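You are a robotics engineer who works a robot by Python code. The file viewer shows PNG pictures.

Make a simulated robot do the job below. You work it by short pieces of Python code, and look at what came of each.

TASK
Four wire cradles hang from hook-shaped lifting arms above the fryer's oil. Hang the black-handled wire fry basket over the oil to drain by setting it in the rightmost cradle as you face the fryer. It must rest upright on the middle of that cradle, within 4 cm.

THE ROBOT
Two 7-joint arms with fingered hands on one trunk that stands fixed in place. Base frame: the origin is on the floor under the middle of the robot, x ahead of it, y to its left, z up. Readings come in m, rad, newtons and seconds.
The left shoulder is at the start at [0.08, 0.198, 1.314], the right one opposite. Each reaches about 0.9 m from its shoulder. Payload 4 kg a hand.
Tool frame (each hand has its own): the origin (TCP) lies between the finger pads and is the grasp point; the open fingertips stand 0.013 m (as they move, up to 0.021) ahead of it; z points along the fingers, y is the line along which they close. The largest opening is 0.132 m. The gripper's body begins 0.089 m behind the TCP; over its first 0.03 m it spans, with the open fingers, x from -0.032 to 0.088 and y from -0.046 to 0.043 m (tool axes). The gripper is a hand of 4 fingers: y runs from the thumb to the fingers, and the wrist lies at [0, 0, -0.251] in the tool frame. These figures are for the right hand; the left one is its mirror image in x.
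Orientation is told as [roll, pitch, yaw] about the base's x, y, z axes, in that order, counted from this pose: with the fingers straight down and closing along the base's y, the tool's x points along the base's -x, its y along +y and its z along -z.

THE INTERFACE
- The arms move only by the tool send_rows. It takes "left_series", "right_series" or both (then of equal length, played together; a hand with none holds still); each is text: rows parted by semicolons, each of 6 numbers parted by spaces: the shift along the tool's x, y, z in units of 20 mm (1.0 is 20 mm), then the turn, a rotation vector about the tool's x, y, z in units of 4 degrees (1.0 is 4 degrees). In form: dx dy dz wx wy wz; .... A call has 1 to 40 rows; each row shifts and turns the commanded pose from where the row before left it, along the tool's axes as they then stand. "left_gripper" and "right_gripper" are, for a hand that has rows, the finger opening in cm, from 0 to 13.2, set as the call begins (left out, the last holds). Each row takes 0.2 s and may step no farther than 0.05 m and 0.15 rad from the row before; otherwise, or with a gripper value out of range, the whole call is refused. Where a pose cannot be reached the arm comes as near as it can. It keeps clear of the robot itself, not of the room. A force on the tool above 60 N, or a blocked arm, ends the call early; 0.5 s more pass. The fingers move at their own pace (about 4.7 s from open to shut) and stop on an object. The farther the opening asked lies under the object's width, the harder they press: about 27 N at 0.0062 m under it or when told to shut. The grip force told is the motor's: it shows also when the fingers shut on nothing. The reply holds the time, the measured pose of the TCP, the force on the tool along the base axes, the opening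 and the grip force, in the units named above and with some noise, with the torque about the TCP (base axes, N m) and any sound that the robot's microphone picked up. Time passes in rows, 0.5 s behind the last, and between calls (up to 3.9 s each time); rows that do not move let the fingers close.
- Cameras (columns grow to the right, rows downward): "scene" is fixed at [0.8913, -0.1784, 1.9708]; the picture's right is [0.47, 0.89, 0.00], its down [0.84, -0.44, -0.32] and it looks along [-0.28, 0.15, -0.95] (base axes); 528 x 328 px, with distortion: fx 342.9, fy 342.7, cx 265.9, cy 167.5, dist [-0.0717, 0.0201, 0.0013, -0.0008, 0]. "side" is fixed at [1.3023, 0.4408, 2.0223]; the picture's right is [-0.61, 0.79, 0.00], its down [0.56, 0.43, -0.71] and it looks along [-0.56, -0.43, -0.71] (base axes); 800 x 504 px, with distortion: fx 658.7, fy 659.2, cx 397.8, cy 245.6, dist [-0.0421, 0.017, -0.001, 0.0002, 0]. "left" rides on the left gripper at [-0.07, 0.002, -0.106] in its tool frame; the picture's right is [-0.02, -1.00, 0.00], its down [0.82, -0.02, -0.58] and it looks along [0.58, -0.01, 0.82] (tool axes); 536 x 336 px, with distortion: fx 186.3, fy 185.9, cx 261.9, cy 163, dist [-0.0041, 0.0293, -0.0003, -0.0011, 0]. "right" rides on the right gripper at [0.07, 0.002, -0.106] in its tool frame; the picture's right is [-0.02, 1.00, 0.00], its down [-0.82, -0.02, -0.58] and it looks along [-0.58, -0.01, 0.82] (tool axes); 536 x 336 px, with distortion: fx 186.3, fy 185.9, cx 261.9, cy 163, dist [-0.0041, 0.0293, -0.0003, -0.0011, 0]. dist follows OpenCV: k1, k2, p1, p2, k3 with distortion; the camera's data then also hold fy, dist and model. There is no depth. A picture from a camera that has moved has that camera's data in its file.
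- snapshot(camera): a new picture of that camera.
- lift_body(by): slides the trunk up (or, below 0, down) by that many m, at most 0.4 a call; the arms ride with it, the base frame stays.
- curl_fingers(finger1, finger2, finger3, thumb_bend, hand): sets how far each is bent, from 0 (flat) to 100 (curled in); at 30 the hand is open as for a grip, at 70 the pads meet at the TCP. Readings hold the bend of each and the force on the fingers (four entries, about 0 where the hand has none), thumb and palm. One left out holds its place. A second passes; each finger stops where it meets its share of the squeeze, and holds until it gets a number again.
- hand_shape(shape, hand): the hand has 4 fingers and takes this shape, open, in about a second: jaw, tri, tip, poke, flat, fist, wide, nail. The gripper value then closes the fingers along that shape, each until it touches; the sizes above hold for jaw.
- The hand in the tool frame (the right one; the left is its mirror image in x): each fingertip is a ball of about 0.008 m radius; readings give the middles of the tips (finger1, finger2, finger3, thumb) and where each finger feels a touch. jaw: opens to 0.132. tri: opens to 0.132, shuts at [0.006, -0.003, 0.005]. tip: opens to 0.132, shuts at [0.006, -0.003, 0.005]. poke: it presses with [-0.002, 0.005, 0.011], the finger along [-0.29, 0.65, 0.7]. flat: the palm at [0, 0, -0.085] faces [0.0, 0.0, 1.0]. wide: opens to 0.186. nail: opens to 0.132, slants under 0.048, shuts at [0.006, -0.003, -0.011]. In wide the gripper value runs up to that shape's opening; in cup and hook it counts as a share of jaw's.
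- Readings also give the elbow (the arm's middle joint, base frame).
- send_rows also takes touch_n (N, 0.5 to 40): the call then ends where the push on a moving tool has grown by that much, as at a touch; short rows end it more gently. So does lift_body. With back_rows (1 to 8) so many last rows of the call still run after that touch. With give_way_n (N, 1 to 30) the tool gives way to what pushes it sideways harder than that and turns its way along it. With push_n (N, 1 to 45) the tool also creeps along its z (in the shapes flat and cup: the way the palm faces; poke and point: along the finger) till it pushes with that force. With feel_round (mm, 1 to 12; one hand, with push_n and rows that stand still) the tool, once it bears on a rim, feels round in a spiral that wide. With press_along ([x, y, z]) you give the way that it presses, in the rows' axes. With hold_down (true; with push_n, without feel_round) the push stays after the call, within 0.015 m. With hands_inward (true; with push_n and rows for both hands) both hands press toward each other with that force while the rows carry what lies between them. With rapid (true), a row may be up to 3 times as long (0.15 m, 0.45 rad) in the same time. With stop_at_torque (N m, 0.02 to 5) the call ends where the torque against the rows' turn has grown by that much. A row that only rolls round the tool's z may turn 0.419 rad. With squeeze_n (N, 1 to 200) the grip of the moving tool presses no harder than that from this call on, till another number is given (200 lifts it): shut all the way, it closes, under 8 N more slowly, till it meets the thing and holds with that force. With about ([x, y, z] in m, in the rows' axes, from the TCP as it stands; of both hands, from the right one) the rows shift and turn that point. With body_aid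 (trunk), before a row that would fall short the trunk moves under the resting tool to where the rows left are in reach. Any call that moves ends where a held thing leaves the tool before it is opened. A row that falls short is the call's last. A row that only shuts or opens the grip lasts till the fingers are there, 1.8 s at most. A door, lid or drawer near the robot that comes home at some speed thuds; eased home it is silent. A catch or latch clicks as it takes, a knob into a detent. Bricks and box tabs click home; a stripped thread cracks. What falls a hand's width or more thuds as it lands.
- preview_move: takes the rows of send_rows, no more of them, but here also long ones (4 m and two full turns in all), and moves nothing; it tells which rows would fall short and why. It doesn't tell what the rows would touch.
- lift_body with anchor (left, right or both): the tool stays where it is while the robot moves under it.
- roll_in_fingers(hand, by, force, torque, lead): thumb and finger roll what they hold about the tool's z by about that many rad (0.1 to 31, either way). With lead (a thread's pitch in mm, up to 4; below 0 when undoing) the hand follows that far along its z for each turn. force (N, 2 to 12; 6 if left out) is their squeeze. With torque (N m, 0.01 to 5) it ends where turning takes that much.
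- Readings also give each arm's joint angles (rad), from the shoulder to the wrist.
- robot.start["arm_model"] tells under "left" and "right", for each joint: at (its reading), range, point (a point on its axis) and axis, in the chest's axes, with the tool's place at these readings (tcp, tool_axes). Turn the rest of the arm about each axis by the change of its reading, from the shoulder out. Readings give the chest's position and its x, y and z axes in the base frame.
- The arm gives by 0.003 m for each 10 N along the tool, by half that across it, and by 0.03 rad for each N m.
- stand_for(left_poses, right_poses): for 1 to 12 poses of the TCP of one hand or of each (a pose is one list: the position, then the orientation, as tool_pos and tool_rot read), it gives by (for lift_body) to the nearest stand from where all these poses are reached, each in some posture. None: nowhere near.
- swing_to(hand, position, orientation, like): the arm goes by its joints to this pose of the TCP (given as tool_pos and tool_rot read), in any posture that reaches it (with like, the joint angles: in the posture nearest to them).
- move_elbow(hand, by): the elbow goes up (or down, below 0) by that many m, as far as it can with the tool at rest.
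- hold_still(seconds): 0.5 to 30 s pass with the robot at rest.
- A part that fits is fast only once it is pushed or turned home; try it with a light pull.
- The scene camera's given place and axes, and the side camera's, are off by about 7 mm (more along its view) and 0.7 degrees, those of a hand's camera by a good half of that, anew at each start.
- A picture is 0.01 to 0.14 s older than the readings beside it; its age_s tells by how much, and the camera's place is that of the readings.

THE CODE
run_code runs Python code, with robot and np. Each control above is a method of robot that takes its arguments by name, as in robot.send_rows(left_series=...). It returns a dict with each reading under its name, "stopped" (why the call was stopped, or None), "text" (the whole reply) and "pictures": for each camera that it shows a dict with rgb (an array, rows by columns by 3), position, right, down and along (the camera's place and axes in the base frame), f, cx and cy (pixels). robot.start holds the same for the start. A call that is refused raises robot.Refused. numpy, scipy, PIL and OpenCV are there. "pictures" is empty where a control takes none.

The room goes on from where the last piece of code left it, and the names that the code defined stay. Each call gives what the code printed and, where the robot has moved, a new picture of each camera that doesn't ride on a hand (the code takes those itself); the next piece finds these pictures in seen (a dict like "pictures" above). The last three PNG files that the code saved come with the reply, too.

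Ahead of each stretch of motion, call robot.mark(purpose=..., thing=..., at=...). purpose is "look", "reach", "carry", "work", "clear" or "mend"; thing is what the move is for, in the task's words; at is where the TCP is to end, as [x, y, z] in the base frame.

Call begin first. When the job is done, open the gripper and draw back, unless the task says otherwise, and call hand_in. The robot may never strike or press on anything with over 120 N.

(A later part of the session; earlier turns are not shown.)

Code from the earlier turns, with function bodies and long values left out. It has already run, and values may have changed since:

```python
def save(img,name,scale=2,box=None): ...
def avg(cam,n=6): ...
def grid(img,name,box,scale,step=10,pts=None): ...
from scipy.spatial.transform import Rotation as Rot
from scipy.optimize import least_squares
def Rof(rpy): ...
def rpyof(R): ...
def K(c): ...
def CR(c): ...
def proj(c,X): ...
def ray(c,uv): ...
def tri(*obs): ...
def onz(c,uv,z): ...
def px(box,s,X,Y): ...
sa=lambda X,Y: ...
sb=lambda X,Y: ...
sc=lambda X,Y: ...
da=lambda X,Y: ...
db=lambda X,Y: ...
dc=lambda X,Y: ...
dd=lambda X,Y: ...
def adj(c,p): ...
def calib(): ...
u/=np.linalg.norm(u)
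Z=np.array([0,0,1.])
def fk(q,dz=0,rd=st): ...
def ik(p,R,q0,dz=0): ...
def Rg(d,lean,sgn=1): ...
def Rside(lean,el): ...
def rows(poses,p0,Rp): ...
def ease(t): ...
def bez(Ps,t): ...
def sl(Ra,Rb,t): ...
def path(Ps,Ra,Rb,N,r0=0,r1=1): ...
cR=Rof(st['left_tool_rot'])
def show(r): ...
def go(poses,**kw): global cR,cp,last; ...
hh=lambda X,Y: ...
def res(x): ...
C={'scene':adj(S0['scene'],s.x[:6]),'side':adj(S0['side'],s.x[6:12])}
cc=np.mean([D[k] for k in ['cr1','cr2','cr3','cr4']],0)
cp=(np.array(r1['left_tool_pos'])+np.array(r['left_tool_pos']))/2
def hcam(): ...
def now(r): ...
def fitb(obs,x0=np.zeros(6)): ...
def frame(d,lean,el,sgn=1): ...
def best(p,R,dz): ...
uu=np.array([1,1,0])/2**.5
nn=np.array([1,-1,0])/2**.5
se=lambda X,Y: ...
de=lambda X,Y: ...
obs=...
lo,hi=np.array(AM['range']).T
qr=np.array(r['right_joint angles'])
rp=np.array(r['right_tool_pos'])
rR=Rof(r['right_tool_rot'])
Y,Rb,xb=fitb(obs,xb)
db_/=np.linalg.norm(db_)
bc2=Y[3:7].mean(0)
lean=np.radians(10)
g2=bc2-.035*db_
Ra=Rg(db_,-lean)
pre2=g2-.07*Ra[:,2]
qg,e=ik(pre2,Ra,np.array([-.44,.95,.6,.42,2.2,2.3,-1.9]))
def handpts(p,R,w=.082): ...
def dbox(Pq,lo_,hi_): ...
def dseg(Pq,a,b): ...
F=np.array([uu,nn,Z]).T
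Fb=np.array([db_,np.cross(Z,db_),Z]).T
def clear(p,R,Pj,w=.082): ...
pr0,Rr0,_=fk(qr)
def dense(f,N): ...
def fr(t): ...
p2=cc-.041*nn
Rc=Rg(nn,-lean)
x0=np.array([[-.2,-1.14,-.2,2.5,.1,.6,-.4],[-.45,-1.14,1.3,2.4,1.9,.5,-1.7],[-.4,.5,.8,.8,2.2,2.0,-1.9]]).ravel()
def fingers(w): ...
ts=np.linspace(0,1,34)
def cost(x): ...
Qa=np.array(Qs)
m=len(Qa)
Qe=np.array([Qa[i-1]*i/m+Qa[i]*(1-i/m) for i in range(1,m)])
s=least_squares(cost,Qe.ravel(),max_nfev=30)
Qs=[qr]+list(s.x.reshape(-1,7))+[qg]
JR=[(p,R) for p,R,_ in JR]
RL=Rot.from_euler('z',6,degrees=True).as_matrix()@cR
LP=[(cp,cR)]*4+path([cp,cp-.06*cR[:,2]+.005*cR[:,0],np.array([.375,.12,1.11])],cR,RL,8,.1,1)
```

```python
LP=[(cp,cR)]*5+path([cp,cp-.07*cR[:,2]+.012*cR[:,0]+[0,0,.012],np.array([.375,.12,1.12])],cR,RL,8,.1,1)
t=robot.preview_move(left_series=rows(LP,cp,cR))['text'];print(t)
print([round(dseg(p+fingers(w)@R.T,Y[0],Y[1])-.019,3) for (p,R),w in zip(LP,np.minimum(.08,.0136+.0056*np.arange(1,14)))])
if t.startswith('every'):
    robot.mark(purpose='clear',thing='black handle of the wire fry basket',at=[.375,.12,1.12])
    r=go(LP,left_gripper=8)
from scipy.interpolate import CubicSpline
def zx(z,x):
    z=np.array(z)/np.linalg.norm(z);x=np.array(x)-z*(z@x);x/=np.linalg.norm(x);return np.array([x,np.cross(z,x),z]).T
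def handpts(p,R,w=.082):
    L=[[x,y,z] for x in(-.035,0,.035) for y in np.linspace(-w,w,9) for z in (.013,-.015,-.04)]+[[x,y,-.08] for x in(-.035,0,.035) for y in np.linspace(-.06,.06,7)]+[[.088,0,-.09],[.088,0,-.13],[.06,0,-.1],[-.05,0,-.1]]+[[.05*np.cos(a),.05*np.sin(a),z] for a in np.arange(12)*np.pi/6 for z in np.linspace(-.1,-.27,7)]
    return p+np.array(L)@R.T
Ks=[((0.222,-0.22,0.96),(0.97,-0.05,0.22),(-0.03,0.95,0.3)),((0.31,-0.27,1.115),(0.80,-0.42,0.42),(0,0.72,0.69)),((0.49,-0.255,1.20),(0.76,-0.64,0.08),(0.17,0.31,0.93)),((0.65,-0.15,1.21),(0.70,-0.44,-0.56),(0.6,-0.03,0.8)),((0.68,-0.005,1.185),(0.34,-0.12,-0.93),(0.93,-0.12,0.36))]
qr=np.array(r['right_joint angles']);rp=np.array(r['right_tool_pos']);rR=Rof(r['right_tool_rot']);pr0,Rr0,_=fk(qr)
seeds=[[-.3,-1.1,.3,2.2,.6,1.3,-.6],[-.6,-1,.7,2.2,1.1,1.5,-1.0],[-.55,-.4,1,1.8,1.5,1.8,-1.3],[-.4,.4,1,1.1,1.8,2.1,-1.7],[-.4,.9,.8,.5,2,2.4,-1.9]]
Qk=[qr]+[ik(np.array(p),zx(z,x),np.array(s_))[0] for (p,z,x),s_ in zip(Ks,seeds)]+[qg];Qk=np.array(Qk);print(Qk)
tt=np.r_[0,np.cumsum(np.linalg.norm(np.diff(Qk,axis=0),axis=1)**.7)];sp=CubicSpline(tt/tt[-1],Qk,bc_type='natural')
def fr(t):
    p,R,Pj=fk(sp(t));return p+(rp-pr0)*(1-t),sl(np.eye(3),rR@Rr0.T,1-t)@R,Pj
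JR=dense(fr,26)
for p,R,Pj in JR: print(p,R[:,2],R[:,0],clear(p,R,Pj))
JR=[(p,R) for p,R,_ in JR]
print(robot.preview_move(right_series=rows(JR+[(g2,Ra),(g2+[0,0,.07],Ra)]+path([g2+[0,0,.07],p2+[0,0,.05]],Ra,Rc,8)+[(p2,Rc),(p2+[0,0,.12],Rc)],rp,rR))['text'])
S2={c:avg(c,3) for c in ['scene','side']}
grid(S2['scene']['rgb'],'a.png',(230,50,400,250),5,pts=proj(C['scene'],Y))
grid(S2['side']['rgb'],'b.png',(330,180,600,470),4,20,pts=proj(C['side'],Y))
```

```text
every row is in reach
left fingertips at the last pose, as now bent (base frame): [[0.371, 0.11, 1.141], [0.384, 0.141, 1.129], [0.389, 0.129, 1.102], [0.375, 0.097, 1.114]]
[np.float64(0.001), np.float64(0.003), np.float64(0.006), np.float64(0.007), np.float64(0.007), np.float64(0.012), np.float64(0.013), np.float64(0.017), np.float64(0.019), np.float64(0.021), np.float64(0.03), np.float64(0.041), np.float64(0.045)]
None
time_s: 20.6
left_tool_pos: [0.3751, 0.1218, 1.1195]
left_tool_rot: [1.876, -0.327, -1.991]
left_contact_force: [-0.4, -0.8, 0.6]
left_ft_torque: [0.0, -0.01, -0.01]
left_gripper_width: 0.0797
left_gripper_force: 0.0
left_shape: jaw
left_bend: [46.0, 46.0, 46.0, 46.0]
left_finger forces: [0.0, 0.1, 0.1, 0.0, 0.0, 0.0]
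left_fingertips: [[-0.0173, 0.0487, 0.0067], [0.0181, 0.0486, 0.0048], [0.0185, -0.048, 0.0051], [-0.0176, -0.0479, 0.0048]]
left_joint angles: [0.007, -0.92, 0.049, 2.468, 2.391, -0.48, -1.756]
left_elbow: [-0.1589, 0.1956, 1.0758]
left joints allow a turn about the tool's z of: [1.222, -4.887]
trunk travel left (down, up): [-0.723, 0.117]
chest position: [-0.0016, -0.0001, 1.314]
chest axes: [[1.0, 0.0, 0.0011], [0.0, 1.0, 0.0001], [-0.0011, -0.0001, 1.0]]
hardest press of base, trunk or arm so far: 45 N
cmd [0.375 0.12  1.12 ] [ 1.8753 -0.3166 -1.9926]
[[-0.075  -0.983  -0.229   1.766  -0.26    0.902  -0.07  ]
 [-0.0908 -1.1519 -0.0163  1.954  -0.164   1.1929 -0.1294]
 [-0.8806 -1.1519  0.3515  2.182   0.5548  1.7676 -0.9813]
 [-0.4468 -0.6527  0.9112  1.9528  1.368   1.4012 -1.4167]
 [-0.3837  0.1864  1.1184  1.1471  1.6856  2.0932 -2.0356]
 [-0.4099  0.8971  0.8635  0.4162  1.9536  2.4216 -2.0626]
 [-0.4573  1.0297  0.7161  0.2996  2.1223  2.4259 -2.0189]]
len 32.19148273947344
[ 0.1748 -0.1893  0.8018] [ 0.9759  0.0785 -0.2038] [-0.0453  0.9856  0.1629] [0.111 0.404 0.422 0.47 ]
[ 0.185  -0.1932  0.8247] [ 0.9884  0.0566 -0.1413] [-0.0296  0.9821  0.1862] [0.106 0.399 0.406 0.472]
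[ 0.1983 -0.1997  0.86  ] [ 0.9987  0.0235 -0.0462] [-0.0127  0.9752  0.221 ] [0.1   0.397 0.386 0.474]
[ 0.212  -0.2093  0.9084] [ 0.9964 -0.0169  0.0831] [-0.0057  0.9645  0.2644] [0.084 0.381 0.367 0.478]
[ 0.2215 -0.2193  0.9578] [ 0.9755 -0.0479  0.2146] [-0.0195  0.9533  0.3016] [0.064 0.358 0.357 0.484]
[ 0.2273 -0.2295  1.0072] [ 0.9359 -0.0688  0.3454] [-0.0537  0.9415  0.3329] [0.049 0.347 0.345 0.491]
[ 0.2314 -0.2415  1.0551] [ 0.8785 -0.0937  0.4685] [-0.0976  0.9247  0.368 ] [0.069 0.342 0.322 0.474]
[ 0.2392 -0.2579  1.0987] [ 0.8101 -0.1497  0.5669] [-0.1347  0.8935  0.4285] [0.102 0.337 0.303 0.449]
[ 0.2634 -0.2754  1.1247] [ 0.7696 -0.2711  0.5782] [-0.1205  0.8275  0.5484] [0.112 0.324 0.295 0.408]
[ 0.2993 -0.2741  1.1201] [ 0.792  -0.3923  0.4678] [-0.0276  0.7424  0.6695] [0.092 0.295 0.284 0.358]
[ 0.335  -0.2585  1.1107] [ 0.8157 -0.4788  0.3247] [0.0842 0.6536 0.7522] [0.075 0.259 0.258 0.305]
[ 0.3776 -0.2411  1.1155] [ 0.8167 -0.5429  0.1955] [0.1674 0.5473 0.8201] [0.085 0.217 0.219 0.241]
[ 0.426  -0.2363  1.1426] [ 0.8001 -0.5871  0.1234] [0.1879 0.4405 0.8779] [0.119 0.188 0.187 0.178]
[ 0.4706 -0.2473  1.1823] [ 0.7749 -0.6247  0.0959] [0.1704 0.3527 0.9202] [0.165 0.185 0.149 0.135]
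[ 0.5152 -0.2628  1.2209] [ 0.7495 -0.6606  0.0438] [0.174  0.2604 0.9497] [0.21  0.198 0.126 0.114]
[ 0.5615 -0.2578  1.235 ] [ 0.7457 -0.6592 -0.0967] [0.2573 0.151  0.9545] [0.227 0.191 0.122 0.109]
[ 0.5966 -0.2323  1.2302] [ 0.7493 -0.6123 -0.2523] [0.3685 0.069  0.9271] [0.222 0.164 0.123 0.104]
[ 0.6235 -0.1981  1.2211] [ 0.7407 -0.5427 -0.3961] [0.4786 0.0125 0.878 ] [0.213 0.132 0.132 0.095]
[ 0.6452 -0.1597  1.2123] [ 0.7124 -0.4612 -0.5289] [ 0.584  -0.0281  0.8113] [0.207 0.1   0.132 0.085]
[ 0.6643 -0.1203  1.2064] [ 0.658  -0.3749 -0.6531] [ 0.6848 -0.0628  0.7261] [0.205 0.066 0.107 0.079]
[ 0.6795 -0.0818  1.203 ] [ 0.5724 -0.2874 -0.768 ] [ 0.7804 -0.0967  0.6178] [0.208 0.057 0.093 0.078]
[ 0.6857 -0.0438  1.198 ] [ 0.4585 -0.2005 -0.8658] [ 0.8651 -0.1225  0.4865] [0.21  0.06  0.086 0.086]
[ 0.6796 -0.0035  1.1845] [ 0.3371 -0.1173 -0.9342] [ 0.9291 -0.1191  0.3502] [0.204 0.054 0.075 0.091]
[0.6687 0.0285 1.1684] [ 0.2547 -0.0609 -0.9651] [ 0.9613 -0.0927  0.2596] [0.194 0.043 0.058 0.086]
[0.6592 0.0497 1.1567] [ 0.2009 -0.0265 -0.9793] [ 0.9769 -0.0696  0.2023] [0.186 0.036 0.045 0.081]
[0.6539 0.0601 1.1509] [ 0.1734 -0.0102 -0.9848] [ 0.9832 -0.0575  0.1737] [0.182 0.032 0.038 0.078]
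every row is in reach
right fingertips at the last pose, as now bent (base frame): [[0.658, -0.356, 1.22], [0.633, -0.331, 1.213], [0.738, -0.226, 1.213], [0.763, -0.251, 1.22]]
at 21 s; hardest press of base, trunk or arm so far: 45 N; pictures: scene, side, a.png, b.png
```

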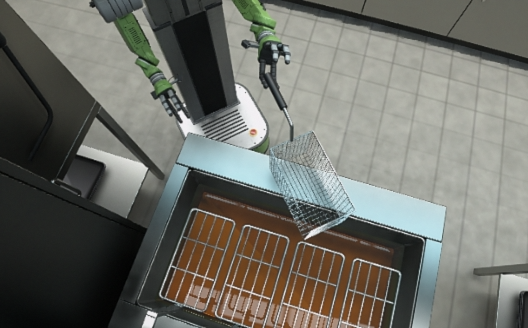

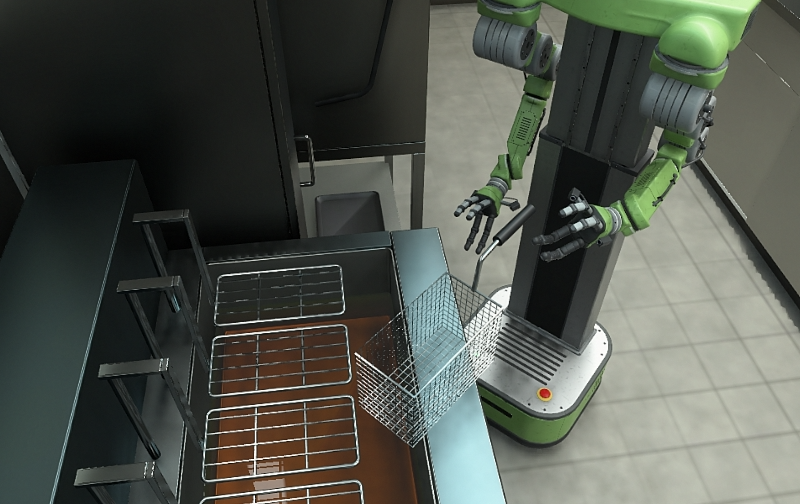

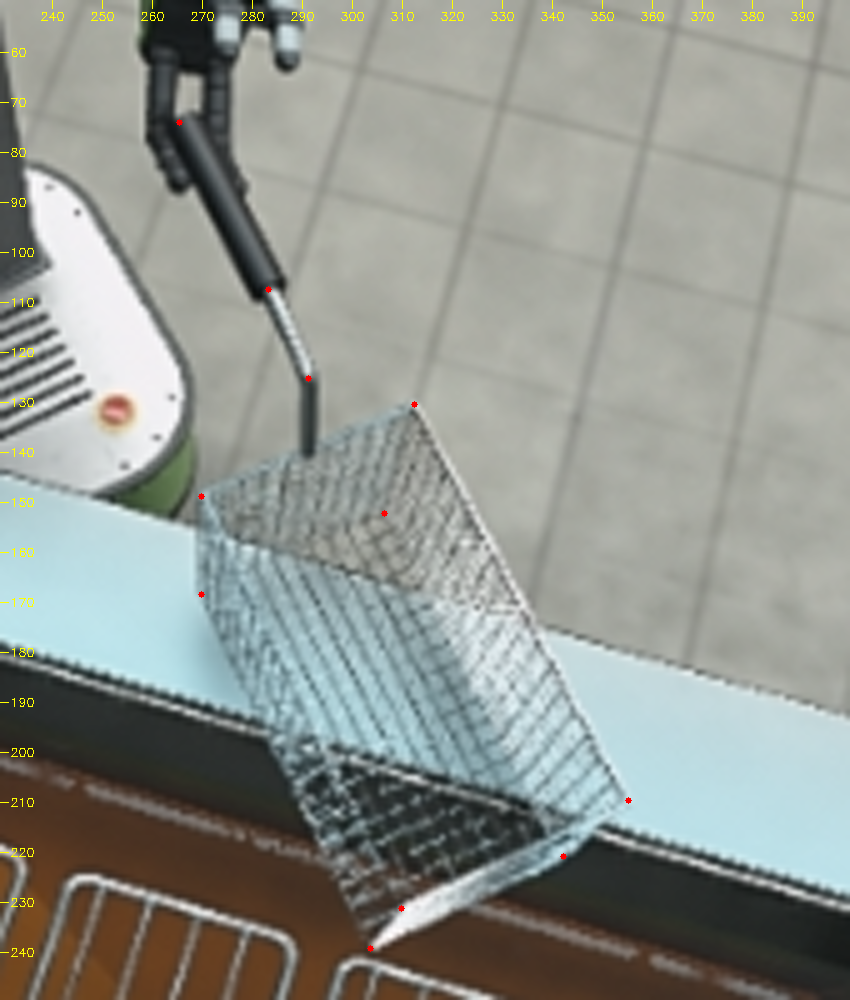

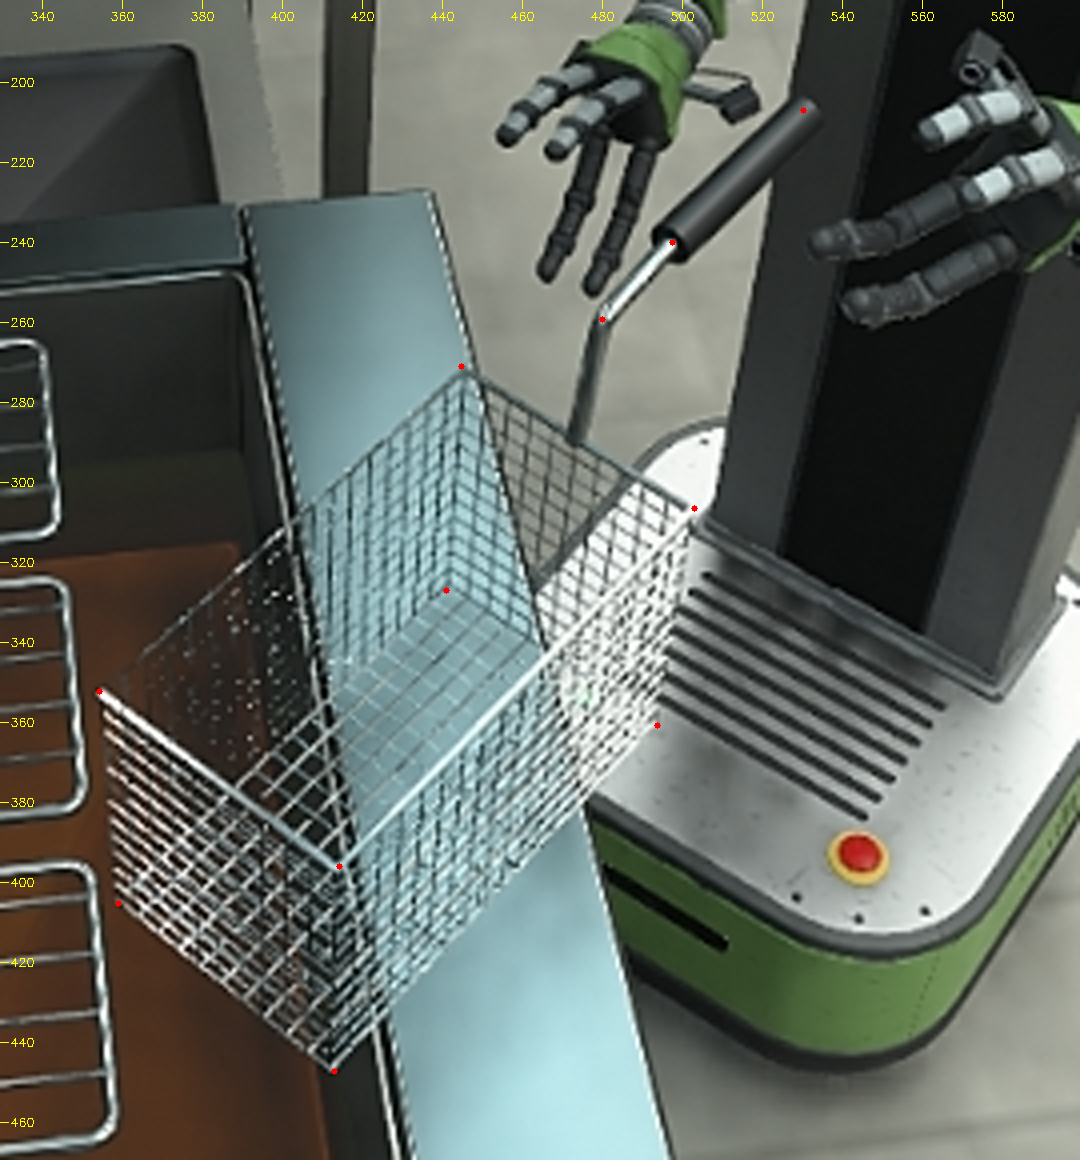

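```python
Qk2=Qk.copy();Qk2[1]=[-.22,-1.13,-.1,2.1,.08,1.2,-.3];Qk2[2]=[-.38,-1.1,.3,2.32,.65,1.28,-.8]
tt=np.r_[0,np.cumsum(np.linalg.norm(np.diff(Qk2,axis=0),axis=1)**.8)];sp=CubicSpline(tt/tt[-1],Qk2,bc_type='natural')
JR=dense(fr,24)
for p,R,Pj in JR: print(p,R[:,2],Pj[5],clear(p,R,Pj))
JR=[(p,R) for p,R,_ in JR]
print(robot.preview_move(right_series=rows(JR+[(g2,Ra),(g2+[0,0,.07],Ra)]+path([g2+[0,0,.07],p2+[0,0,.05]],Ra,Rc,8)+[(p2,Rc),(p2+[0,0,.12],Rc)],rp,rR))['text'])
a=np.array([[float(x) for x in l.split()] for l in rows(JR,rp,rR).split(';')]);print(np.linalg.norm(a[:,:3],axis=1).max()*.02,np.radians(np.linalg.norm(a[:,3:],axis=1).max()*4))
```

```text
len 30.234544087626997
[ 0.1744 -0.1907  0.8027] [ 0.9759  0.0809 -0.2028] [-0.0708 -0.2107  0.8528] [0.112 0.405 0.422 0.47 ]
[ 0.1838 -0.1973  0.8273] [ 0.9883  0.0625 -0.1389] [-0.0646 -0.2126  0.8614] [0.107 0.402 0.407 0.473]
[ 0.1964 -0.2079  0.8646] [ 0.9986  0.0301 -0.0439] [-0.0547 -0.2152  0.8748] [0.103 0.402 0.389 0.477]
[ 0.2112 -0.2235  0.9144] [ 0.9966 -0.0228  0.0798] [-0.0395 -0.2175  0.8935] [0.084 0.386 0.374 0.483]
[ 0.2253 -0.2403  0.9638] [ 0.9765 -0.0873  0.197 ] [-0.0206 -0.2181  0.9134] [0.059 0.363 0.368 0.488]
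[ 0.2403 -0.2575  1.0123] [ 0.9386 -0.1638  0.3038] [ 0.0039 -0.2162  0.9351] [0.043 0.349 0.359 0.478]
[ 0.2577 -0.2744  1.0598] [ 0.8841 -0.2527  0.3931] [ 0.035  -0.2108  0.96  ] [0.07  0.338 0.34  0.442]
[ 0.2782 -0.2901  1.105 ] [ 0.8173 -0.3555  0.4534] [ 0.0722 -0.2007  0.9901] [0.102 0.328 0.316 0.397]
[ 0.3045 -0.3027  1.1446] [ 0.7506 -0.469   0.4655] [ 0.1153 -0.1848  1.0265] [0.123 0.317 0.297 0.343]
[ 0.3409 -0.3067  1.1697] [ 0.7107 -0.5704  0.4118] [ 0.1618 -0.1632  1.0652] [0.131 0.296 0.273 0.284]
[ 0.3856 -0.2979  1.1809] [ 0.7105 -0.628   0.3176] [ 0.2067 -0.14    1.1002] [0.135 0.262 0.241 0.228]
[ 0.4338 -0.2801  1.1894] [ 0.7323 -0.6467  0.2136] [ 0.2495 -0.1175  1.1348] [0.15  0.227 0.19  0.176]
[ 0.4829 -0.2583  1.1996] [ 0.7589 -0.6434  0.1004] [ 0.2921 -0.0964  1.1736] [0.181 0.196 0.142 0.129]
[ 0.5301 -0.2369  1.209 ] [ 0.7762 -0.6293 -0.0375] [ 0.335  -0.0785  1.2177] [0.2   0.166 0.107 0.095]
[ 0.572  -0.2152  1.2131] [ 0.7776 -0.5975 -0.1961] [ 0.3767 -0.0649  1.2618] [0.204 0.142 0.099 0.086]
[ 0.6084 -0.1906  1.2128] [ 0.7603 -0.5429 -0.3568] [ 0.4174 -0.0539  1.302 ] [0.204 0.121 0.112 0.086]
[ 0.6398 -0.1616  1.2111] [ 0.7217 -0.4698 -0.5084] [ 0.4586 -0.0433  1.3385] [0.205 0.101 0.132 0.083]
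[ 0.6662 -0.1281  1.2098] [ 0.6585 -0.3859 -0.6461] [ 0.5009 -0.031   1.3719] [0.208 0.074 0.115 0.082]
[ 0.6835 -0.0905  1.2078] [ 0.5688 -0.2963 -0.7673] [ 0.5407 -0.0158  1.4003] [0.212 0.062 0.104 0.084]
[ 0.6878 -0.049   1.2007] [ 0.4582 -0.2058 -0.8647] [0.5728 0.0028 1.4179] [0.213 0.062 0.091 0.09 ]
[ 0.6801 -0.0053  1.1853] [ 0.342  -0.1208 -0.9319] [0.5942 0.0252 1.4194] [0.205 0.055 0.075 0.091]
[0.6689 0.0278 1.1687] [ 0.2585 -0.0628 -0.964 ] [0.6039 0.0437 1.4109] [0.194 0.044 0.058 0.086]
[0.6593 0.0495 1.1568] [ 0.2023 -0.0271 -0.979 ] [0.6085 0.0564 1.4028] [0.186 0.036 0.046 0.081]
[0.6539 0.0601 1.1509] [ 0.1734 -0.0102 -0.9848] [0.6103 0.0628 1.3985] [0.182 0.032 0.038 0.078]
every row is in reach
right fingertips at the last pose, as now bent (base frame): [[0.658, -0.356, 1.22], [0.633, -0.331, 1.214], [0.738, -0.226, 1.214], [0.763, -0.251, 1.22]]
0.05473278542153688 0.176016299134788
at 21 s; hardest press of base, trunk or arm so far: 45 N; pictures: scene, side
```

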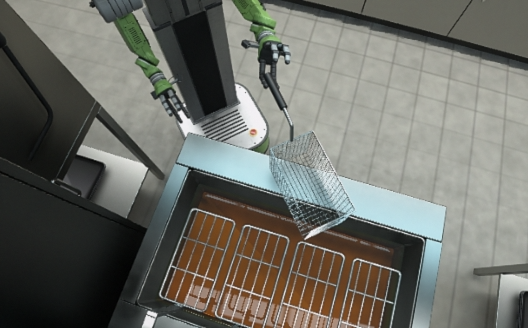

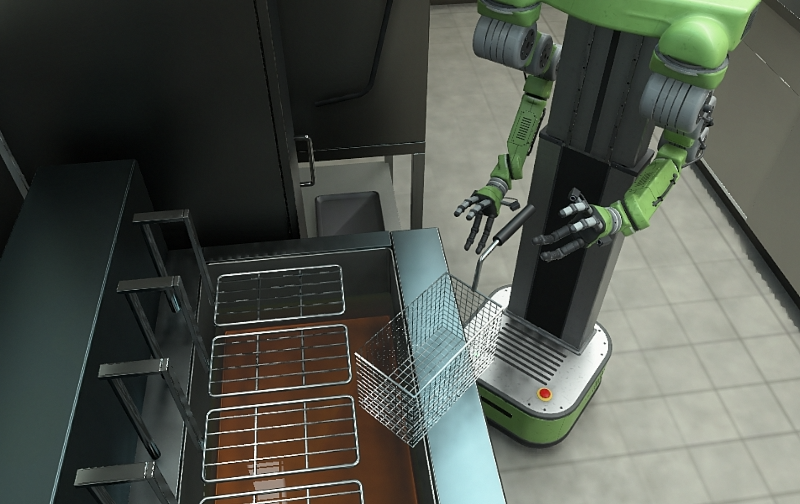

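```python
JR=[(p,R) for p,R,_ in dense(fr,31)]
def showr(r):
    print(r['stopped']);print('\n'.join(l for l in r['text'].split('\n') if not l.startswith('left_')))
def gor(poses,**kw):
    global rp,rR
    r=robot.send_rows(right_series=rows(poses,rp,rR),**kw)
    if r['stopped']: rp,rR=np.array(r['right_tool_pos']),Rof(r['right_tool_rot'])
    else: rp,rR=poses[-1]
    showr(r); print('cmd',rp,rpyof(rR)); return r
robot.mark(purpose='reach',thing='wire fry basket',at=[float(x) for x in g2])
r=gor(JR)
if not r['stopped'] and np.linalg.norm(np.array(r['right_tool_pos'])-rp)<.015:
    r=robot.hand_shape(shape='wide',hand='right');showr(r)
H=robot.snapshot(camera='right')['pictures']['right']
grid(H['rgb'],'a.png',(0,0,536,336),3,20,pts=proj(H,Y))
```

```text
len 30.234544087626997
None
time_s: 27.9
right_tool_pos: [0.6559, 0.0602, 1.1515]
right_tool_rot: [0.001, 0.176, 3.085]
right_contact_force: [0.3, -0.5, 0.1]
right_ft_torque: [-0.04, -0.02, 0.0]
right_gripper_width: 0.1319
right_gripper_force: 0.0
right_shape: jaw
right_bend: [30.0, 30.0, 30.0, 30.0]
right_finger forces: [0.0, 0.0, 0.0, 0.0, 0.1, 0.1]
right_fingertips: [[0.0179, 0.0739, 0.0046], [-0.0189, 0.0736, 0.0052], [-0.0179, -0.0743, 0.0045], [0.0179, -0.0736, 0.0047]]
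right_joint angles: [-0.456, 1.04, 0.527, 0.569, 1.967, 2.62, -2.182]
right_elbow: [0.3618, -0.0592, 1.2667]
right joints allow a turn about the tool's z of: [5.411, -1.047]
trunk travel left (down, up): [-0.723, 0.117]
chest position: [0.0023, 0.0008, 1.3163]
chest axes: [[1.0, 0.0, -0.0015], [0.0, 1.0, -0.0008], [0.0015, 0.0008, 1.0]]
hardest press of base, trunk or arm so far: 45 N
cmd [0.6539 0.0601 1.1509] [-0.      0.1745  3.0832]
None
time_s: 28.8
right_tool_pos: [0.656, 0.06, 1.1512]
right_tool_rot: [0.002, 0.174, 3.085]
right_contact_force: [0.7, 0.0, 0.2]
right_ft_torque: [0.02, 0.0, 0.04]
right_gripper_width: 0.1858
right_gripper_force: 0.1
right_shape: wide
right_bend: [2.0, 2.0, 2.0, 0.0]
right_finger forces: [0.0, 0.0, 0.0, 0.1, 0.1, 0.0]
right_fingertips: [[0.0176, 0.102, -0.0124], [-0.0183, 0.1019, -0.0117], [-0.018, -0.1017, -0.0126], [0.0181, -0.1003, -0.0135]]
right_joint angles: [-0.456, 1.04, 0.525, 0.569, 1.967, 2.62, -2.182]
right_elbow: [0.3618, -0.0592, 1.2667]
trunk travel left (down, up): [-0.723, 0.117]
chest position: [0.0023, 0.0008, 1.3163]
chest axes: [[1.0, 0.0, -0.0015], [0.0, 1.0, -0.0008], [0.0015, 0.0008, 1.0]]
hardest press of base, trunk or arm so far: 45 N
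at 29 s; hardest press of base, trunk or arm so far: 45 N; pictures: scene, side, a.png
```

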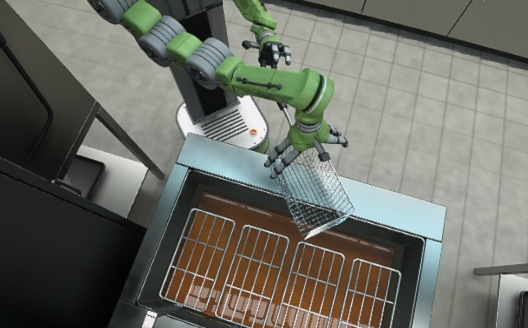

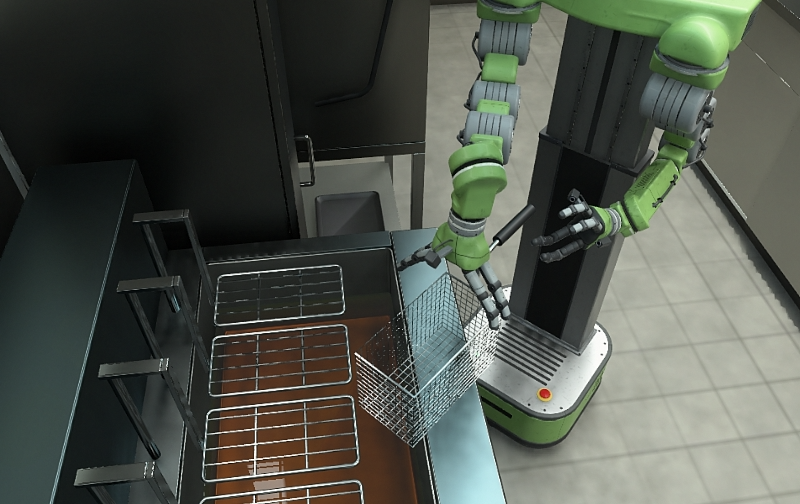

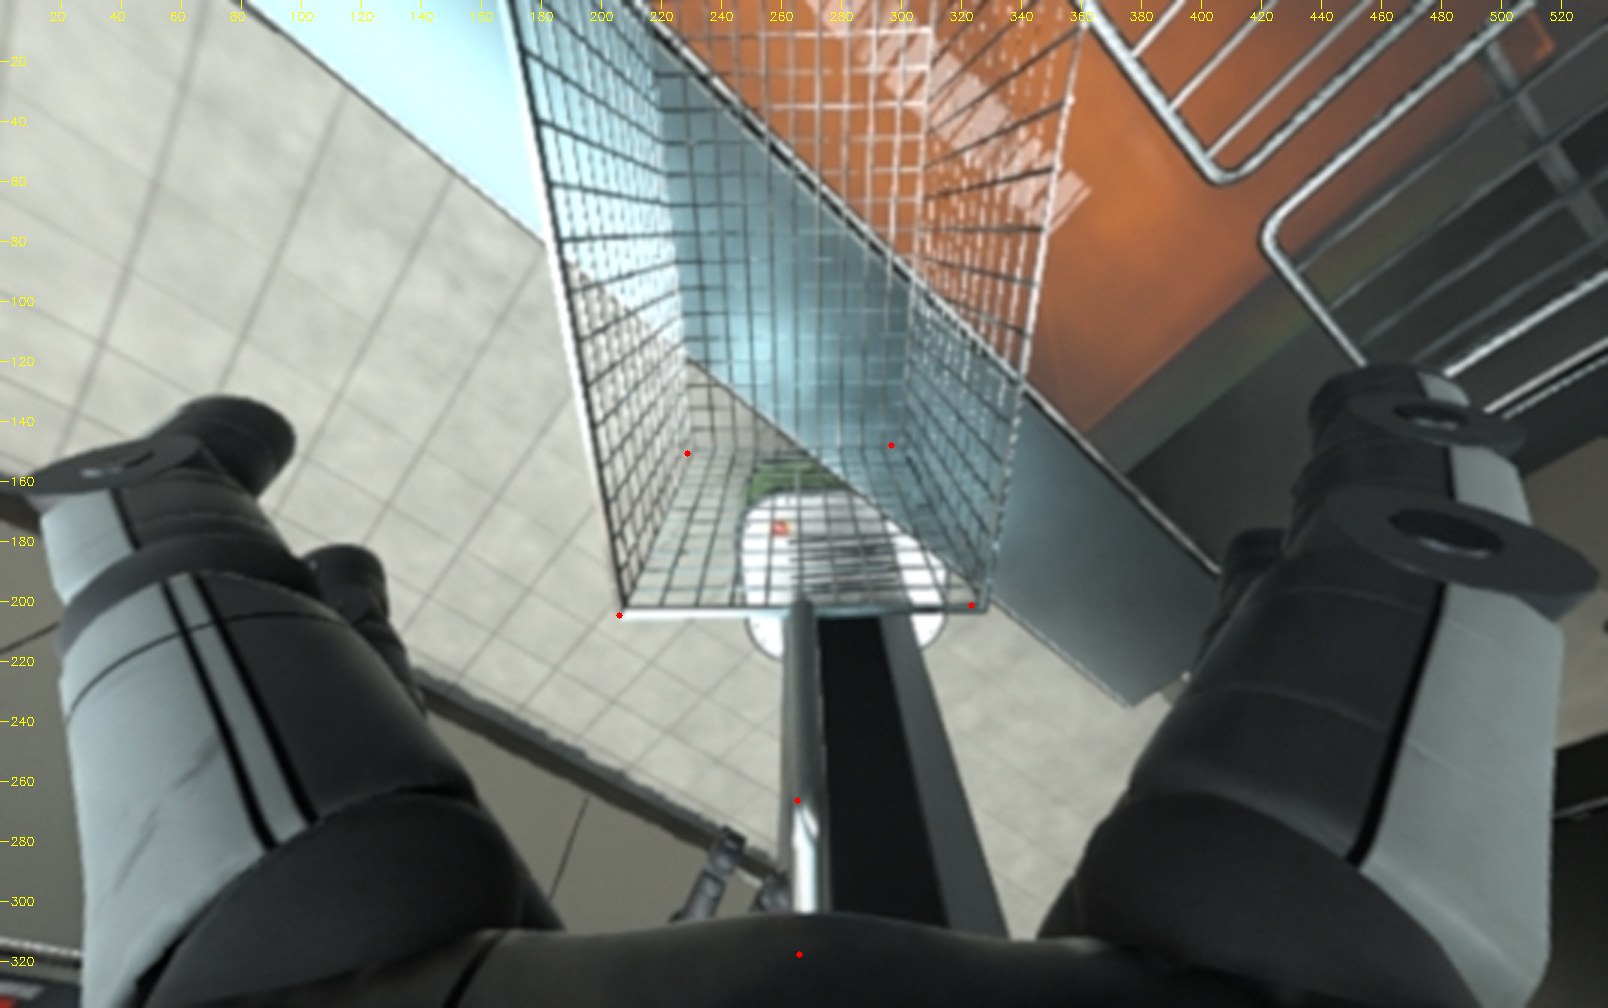

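```python
gt=g2+[-.002,-.001,-.002]
r=gor(path([rp,gt],rR,Ra,6),right_gripper=16)
if not r['stopped']:
    r=gor([(rp,rR)]*2,right_gripper=0,squeeze_n=15)
rg=r
H=robot.snapshot(camera='right')['pictures']['right'];Hg=H
grid(H['rgb'],'a.png',(0,0,536,336),3,20,pts=proj(H,Y))
```

```text
None
time_s: 30.5
right_tool_pos: [0.6651, 0.0569, 1.0808]
right_tool_rot: [0.001, 0.174, 3.083]
right_contact_force: [0.0, 0.5, -0.3]
right_ft_torque: [0.0, -0.02, -0.01]
right_gripper_width: 0.1587
right_gripper_force: 0.1
right_shape: wide
right_bend: [18.0, 18.0, 18.0, 11.0]
right_finger forces: [0.1, 0.0, 0.0, 0.0, 0.1, 0.1]
right_fingertips: [[0.0184, 0.0885, -0.0027], [-0.0182, 0.0877, -0.0037], [-0.0178, -0.087, -0.0032], [0.0189, -0.087, -0.0032]]
right_joint angles: [-0.443, 0.977, 0.375, 0.698, 2.119, 2.433, -2.037]
right_elbow: [0.3622, -0.065, 1.2226]
right joints allow a turn about the tool's z of: [5.061, -1.047]
trunk travel left (down, up): [-0.723, 0.117]
chest position: [0.0023, 0.0008, 1.3163]
chest axes: [[1.0, 0.0, -0.0015], [0.0, 1.0, -0.0008], [0.0015, 0.0008, 1.0]]
hardest press of base, trunk or arm so far: 45 N
cmd [0.664  0.0584 1.08  ] [0.     0.1745 3.0832]
None
time_s: 32.5
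right_tool_pos: [0.6651, 0.0574, 1.0817]
right_tool_rot: [0.002, 0.174, 3.083]
right_contact_force: [0.1, -0.4, 3.4]
right_mean force: [-0.16, -0.43, 1.49]
right_ft_torque: [-0.05, 0.05, -0.04]
right_gripper_width: 0.1271
right_gripper_force: 15.1
right_shape: wide
right_bend: [31.0, 30.0, 30.0, 31.0]
right_finger forces: [15.9, 18.2, 18.5, 0.0, 14.8, 0.0]
right_fingertips: [[0.0179, 0.072, 0.0046], [-0.0183, 0.0741, 0.0036], [-0.0178, -0.0749, 0.0033], [0.0185, -0.0734, 0.0059]]
right_touch: [[0.0177, 0.0671, -0.0146], [-0.0191, 0.0659, -0.0223], [-0.0193, -0.0659, -0.0218], [0.0174, -0.0661, -0.0155]]
right_joint angles: [-0.445, 0.981, 0.374, 0.695, 2.117, 2.433, -2.037]
right_elbow: [0.3616, -0.0612, 1.2209]
right joints allow a turn about the tool's z of: [5.061, -1.047]
trunk travel left (down, up): [-0.723, 0.117]
chest position: [0.0016, 0.0, 1.3147]
chest axes: [[1.0, 0.0, -0.0011], [0.0, 1.0, -0.0007], [0.0011, 0.0007, 1.0]]
hardest press of base, trunk or arm so far: 45 N
cmd [0.664  0.0584 1.08  ] [0.     0.1745 3.0832]
at 33 s; hardest press of base, trunk or arm so far: 45 N; pictures: scene, side, a.png
```

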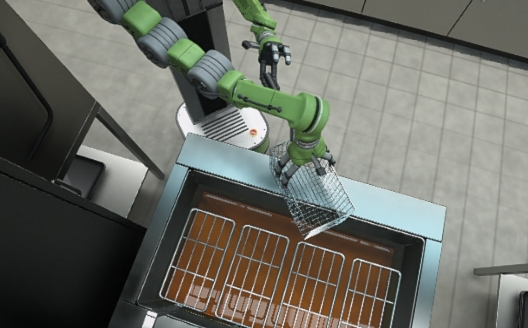

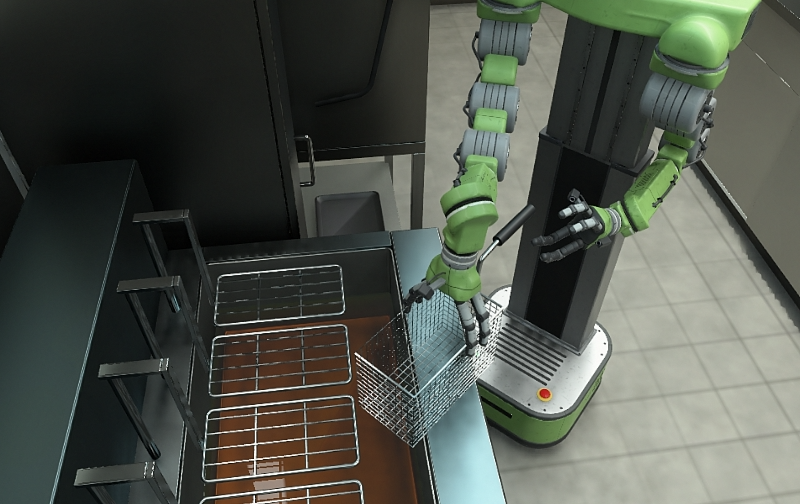

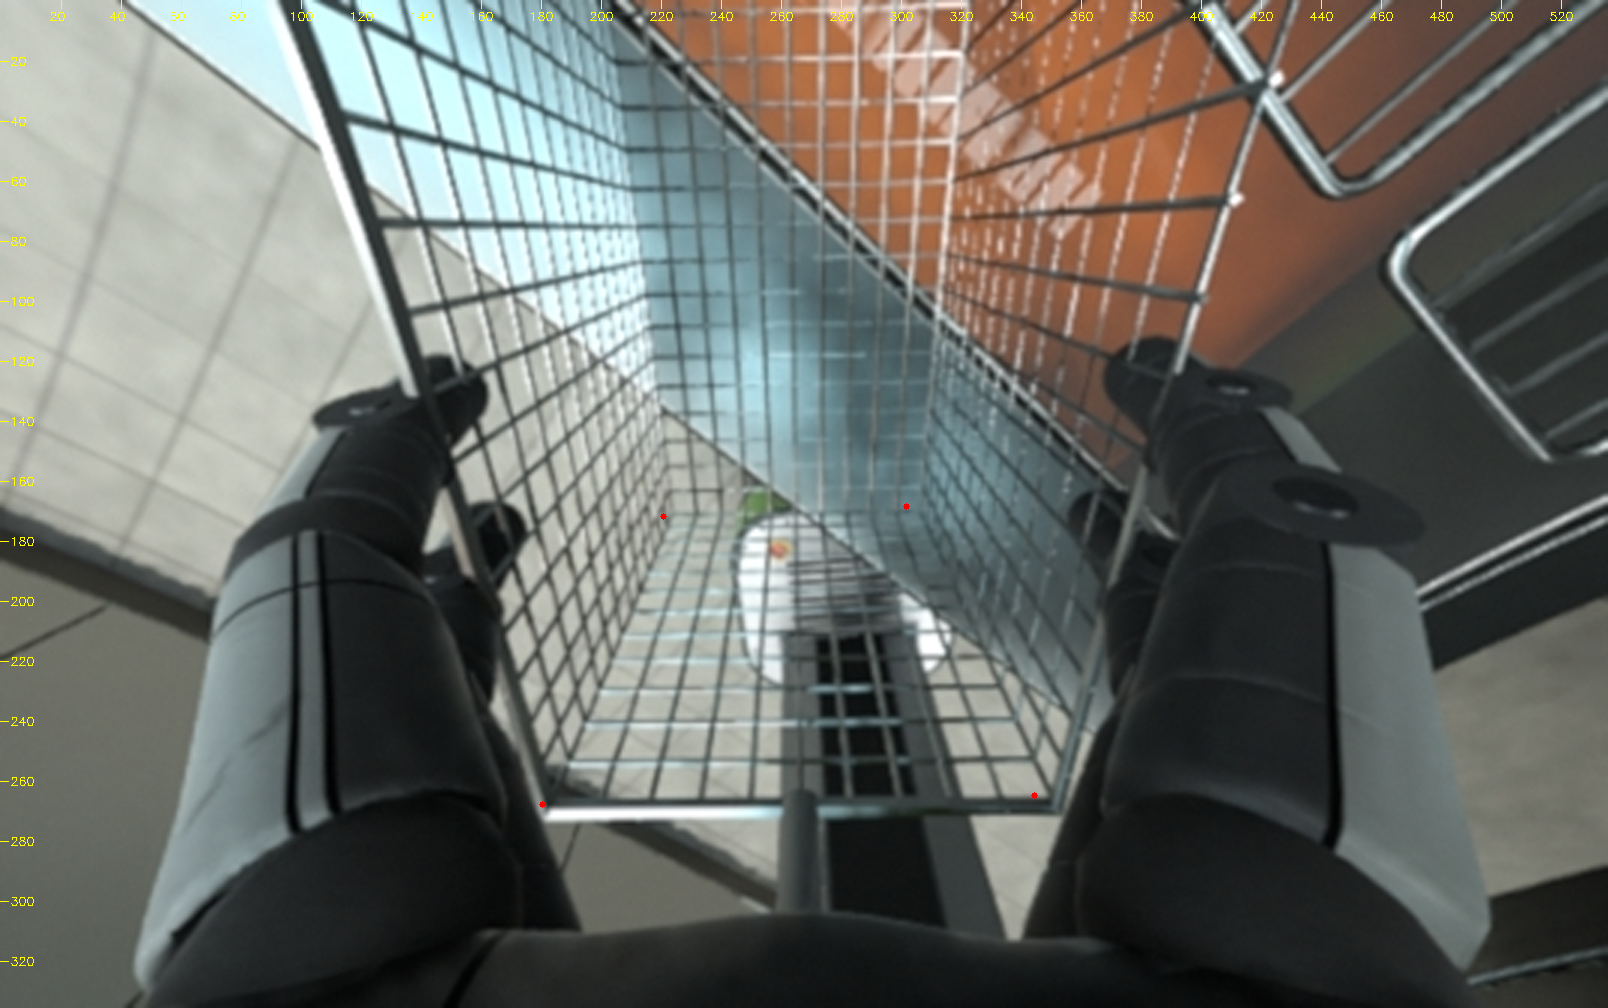

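```python
pg=np.array(rg['right_tool_pos']);Rgm=Rof(rg['right_tool_rot'])
BT=(Y+[0,-.0015,0]-pg)@Rgm
def now(r): return np.array(r['right_tool_pos'])+BT@Rof(r['right_tool_rot']).T
robot.mark(purpose='carry',thing='wire fry basket',at=[float(x) for x in p2])
r=gor(path([rp,rp+[0,0,.035]],rR,rR,5))
H=robot.snapshot(camera='right')['pictures']['right']
grid(H['rgb'],'a.png',(0,0,536,336),3,20,pts=proj(H,now(r)))
S2={c:avg(c,3) for c in ['scene','side']}
grid(S2['side']['rgb'],'b.png',(330,180,600,470),4,20,pts=proj(C['side'],now(r)))
```

```text
None
time_s: 33.8
right_tool_pos: [0.6675, 0.0593, 1.1135]
right_tool_rot: [0.004, 0.17, 3.084]
right_contact_force: [-0.7, 0.6, -5.9]
right_ft_torque: [-0.01, 0.12, 0.0]
right_gripper_width: 0.1271
right_gripper_force: 14.6
right_shape: wide
right_bend: [31.0, 31.0, 30.0, 31.0]
right_finger forces: [14.6, 14.9, 15.8, 0.0, 13.6, 0.0]
right_fingertips: [[0.0183, 0.0725, 0.0049], [-0.0185, 0.0725, 0.004], [-0.0174, -0.0743, 0.0038], [0.0179, -0.0722, 0.0054]]
right_touch: [[0.0176, 0.0662, -0.0079], [-0.0189, 0.0665, -0.0198], [-0.0191, -0.0655, -0.0191], [0.0177, -0.0661, -0.0084]]
right_joint angles: [-0.445, 1.033, 0.419, 0.63, 2.065, 2.503, -2.091]
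right_elbow: [0.3631, -0.0634, 1.2447]
right joints allow a turn about the tool's z of: [5.236, -1.047]
trunk travel left (down, up): [-0.723, 0.117]
chest position: [0.0021, 0.0006, 1.3159]
chest axes: [[1.0, 0.0, -0.0024], [0.0, 1.0, -0.0009], [0.0024, 0.0009, 1.0]]
hardest press of base, trunk or arm so far: 45 N
cmd [0.664  0.0584 1.115 ] [0.     0.1745 3.0832]
at 34 s; hardest press of base, trunk or arm so far: 45 N; pictures: scene, side, a.png, b.png
```

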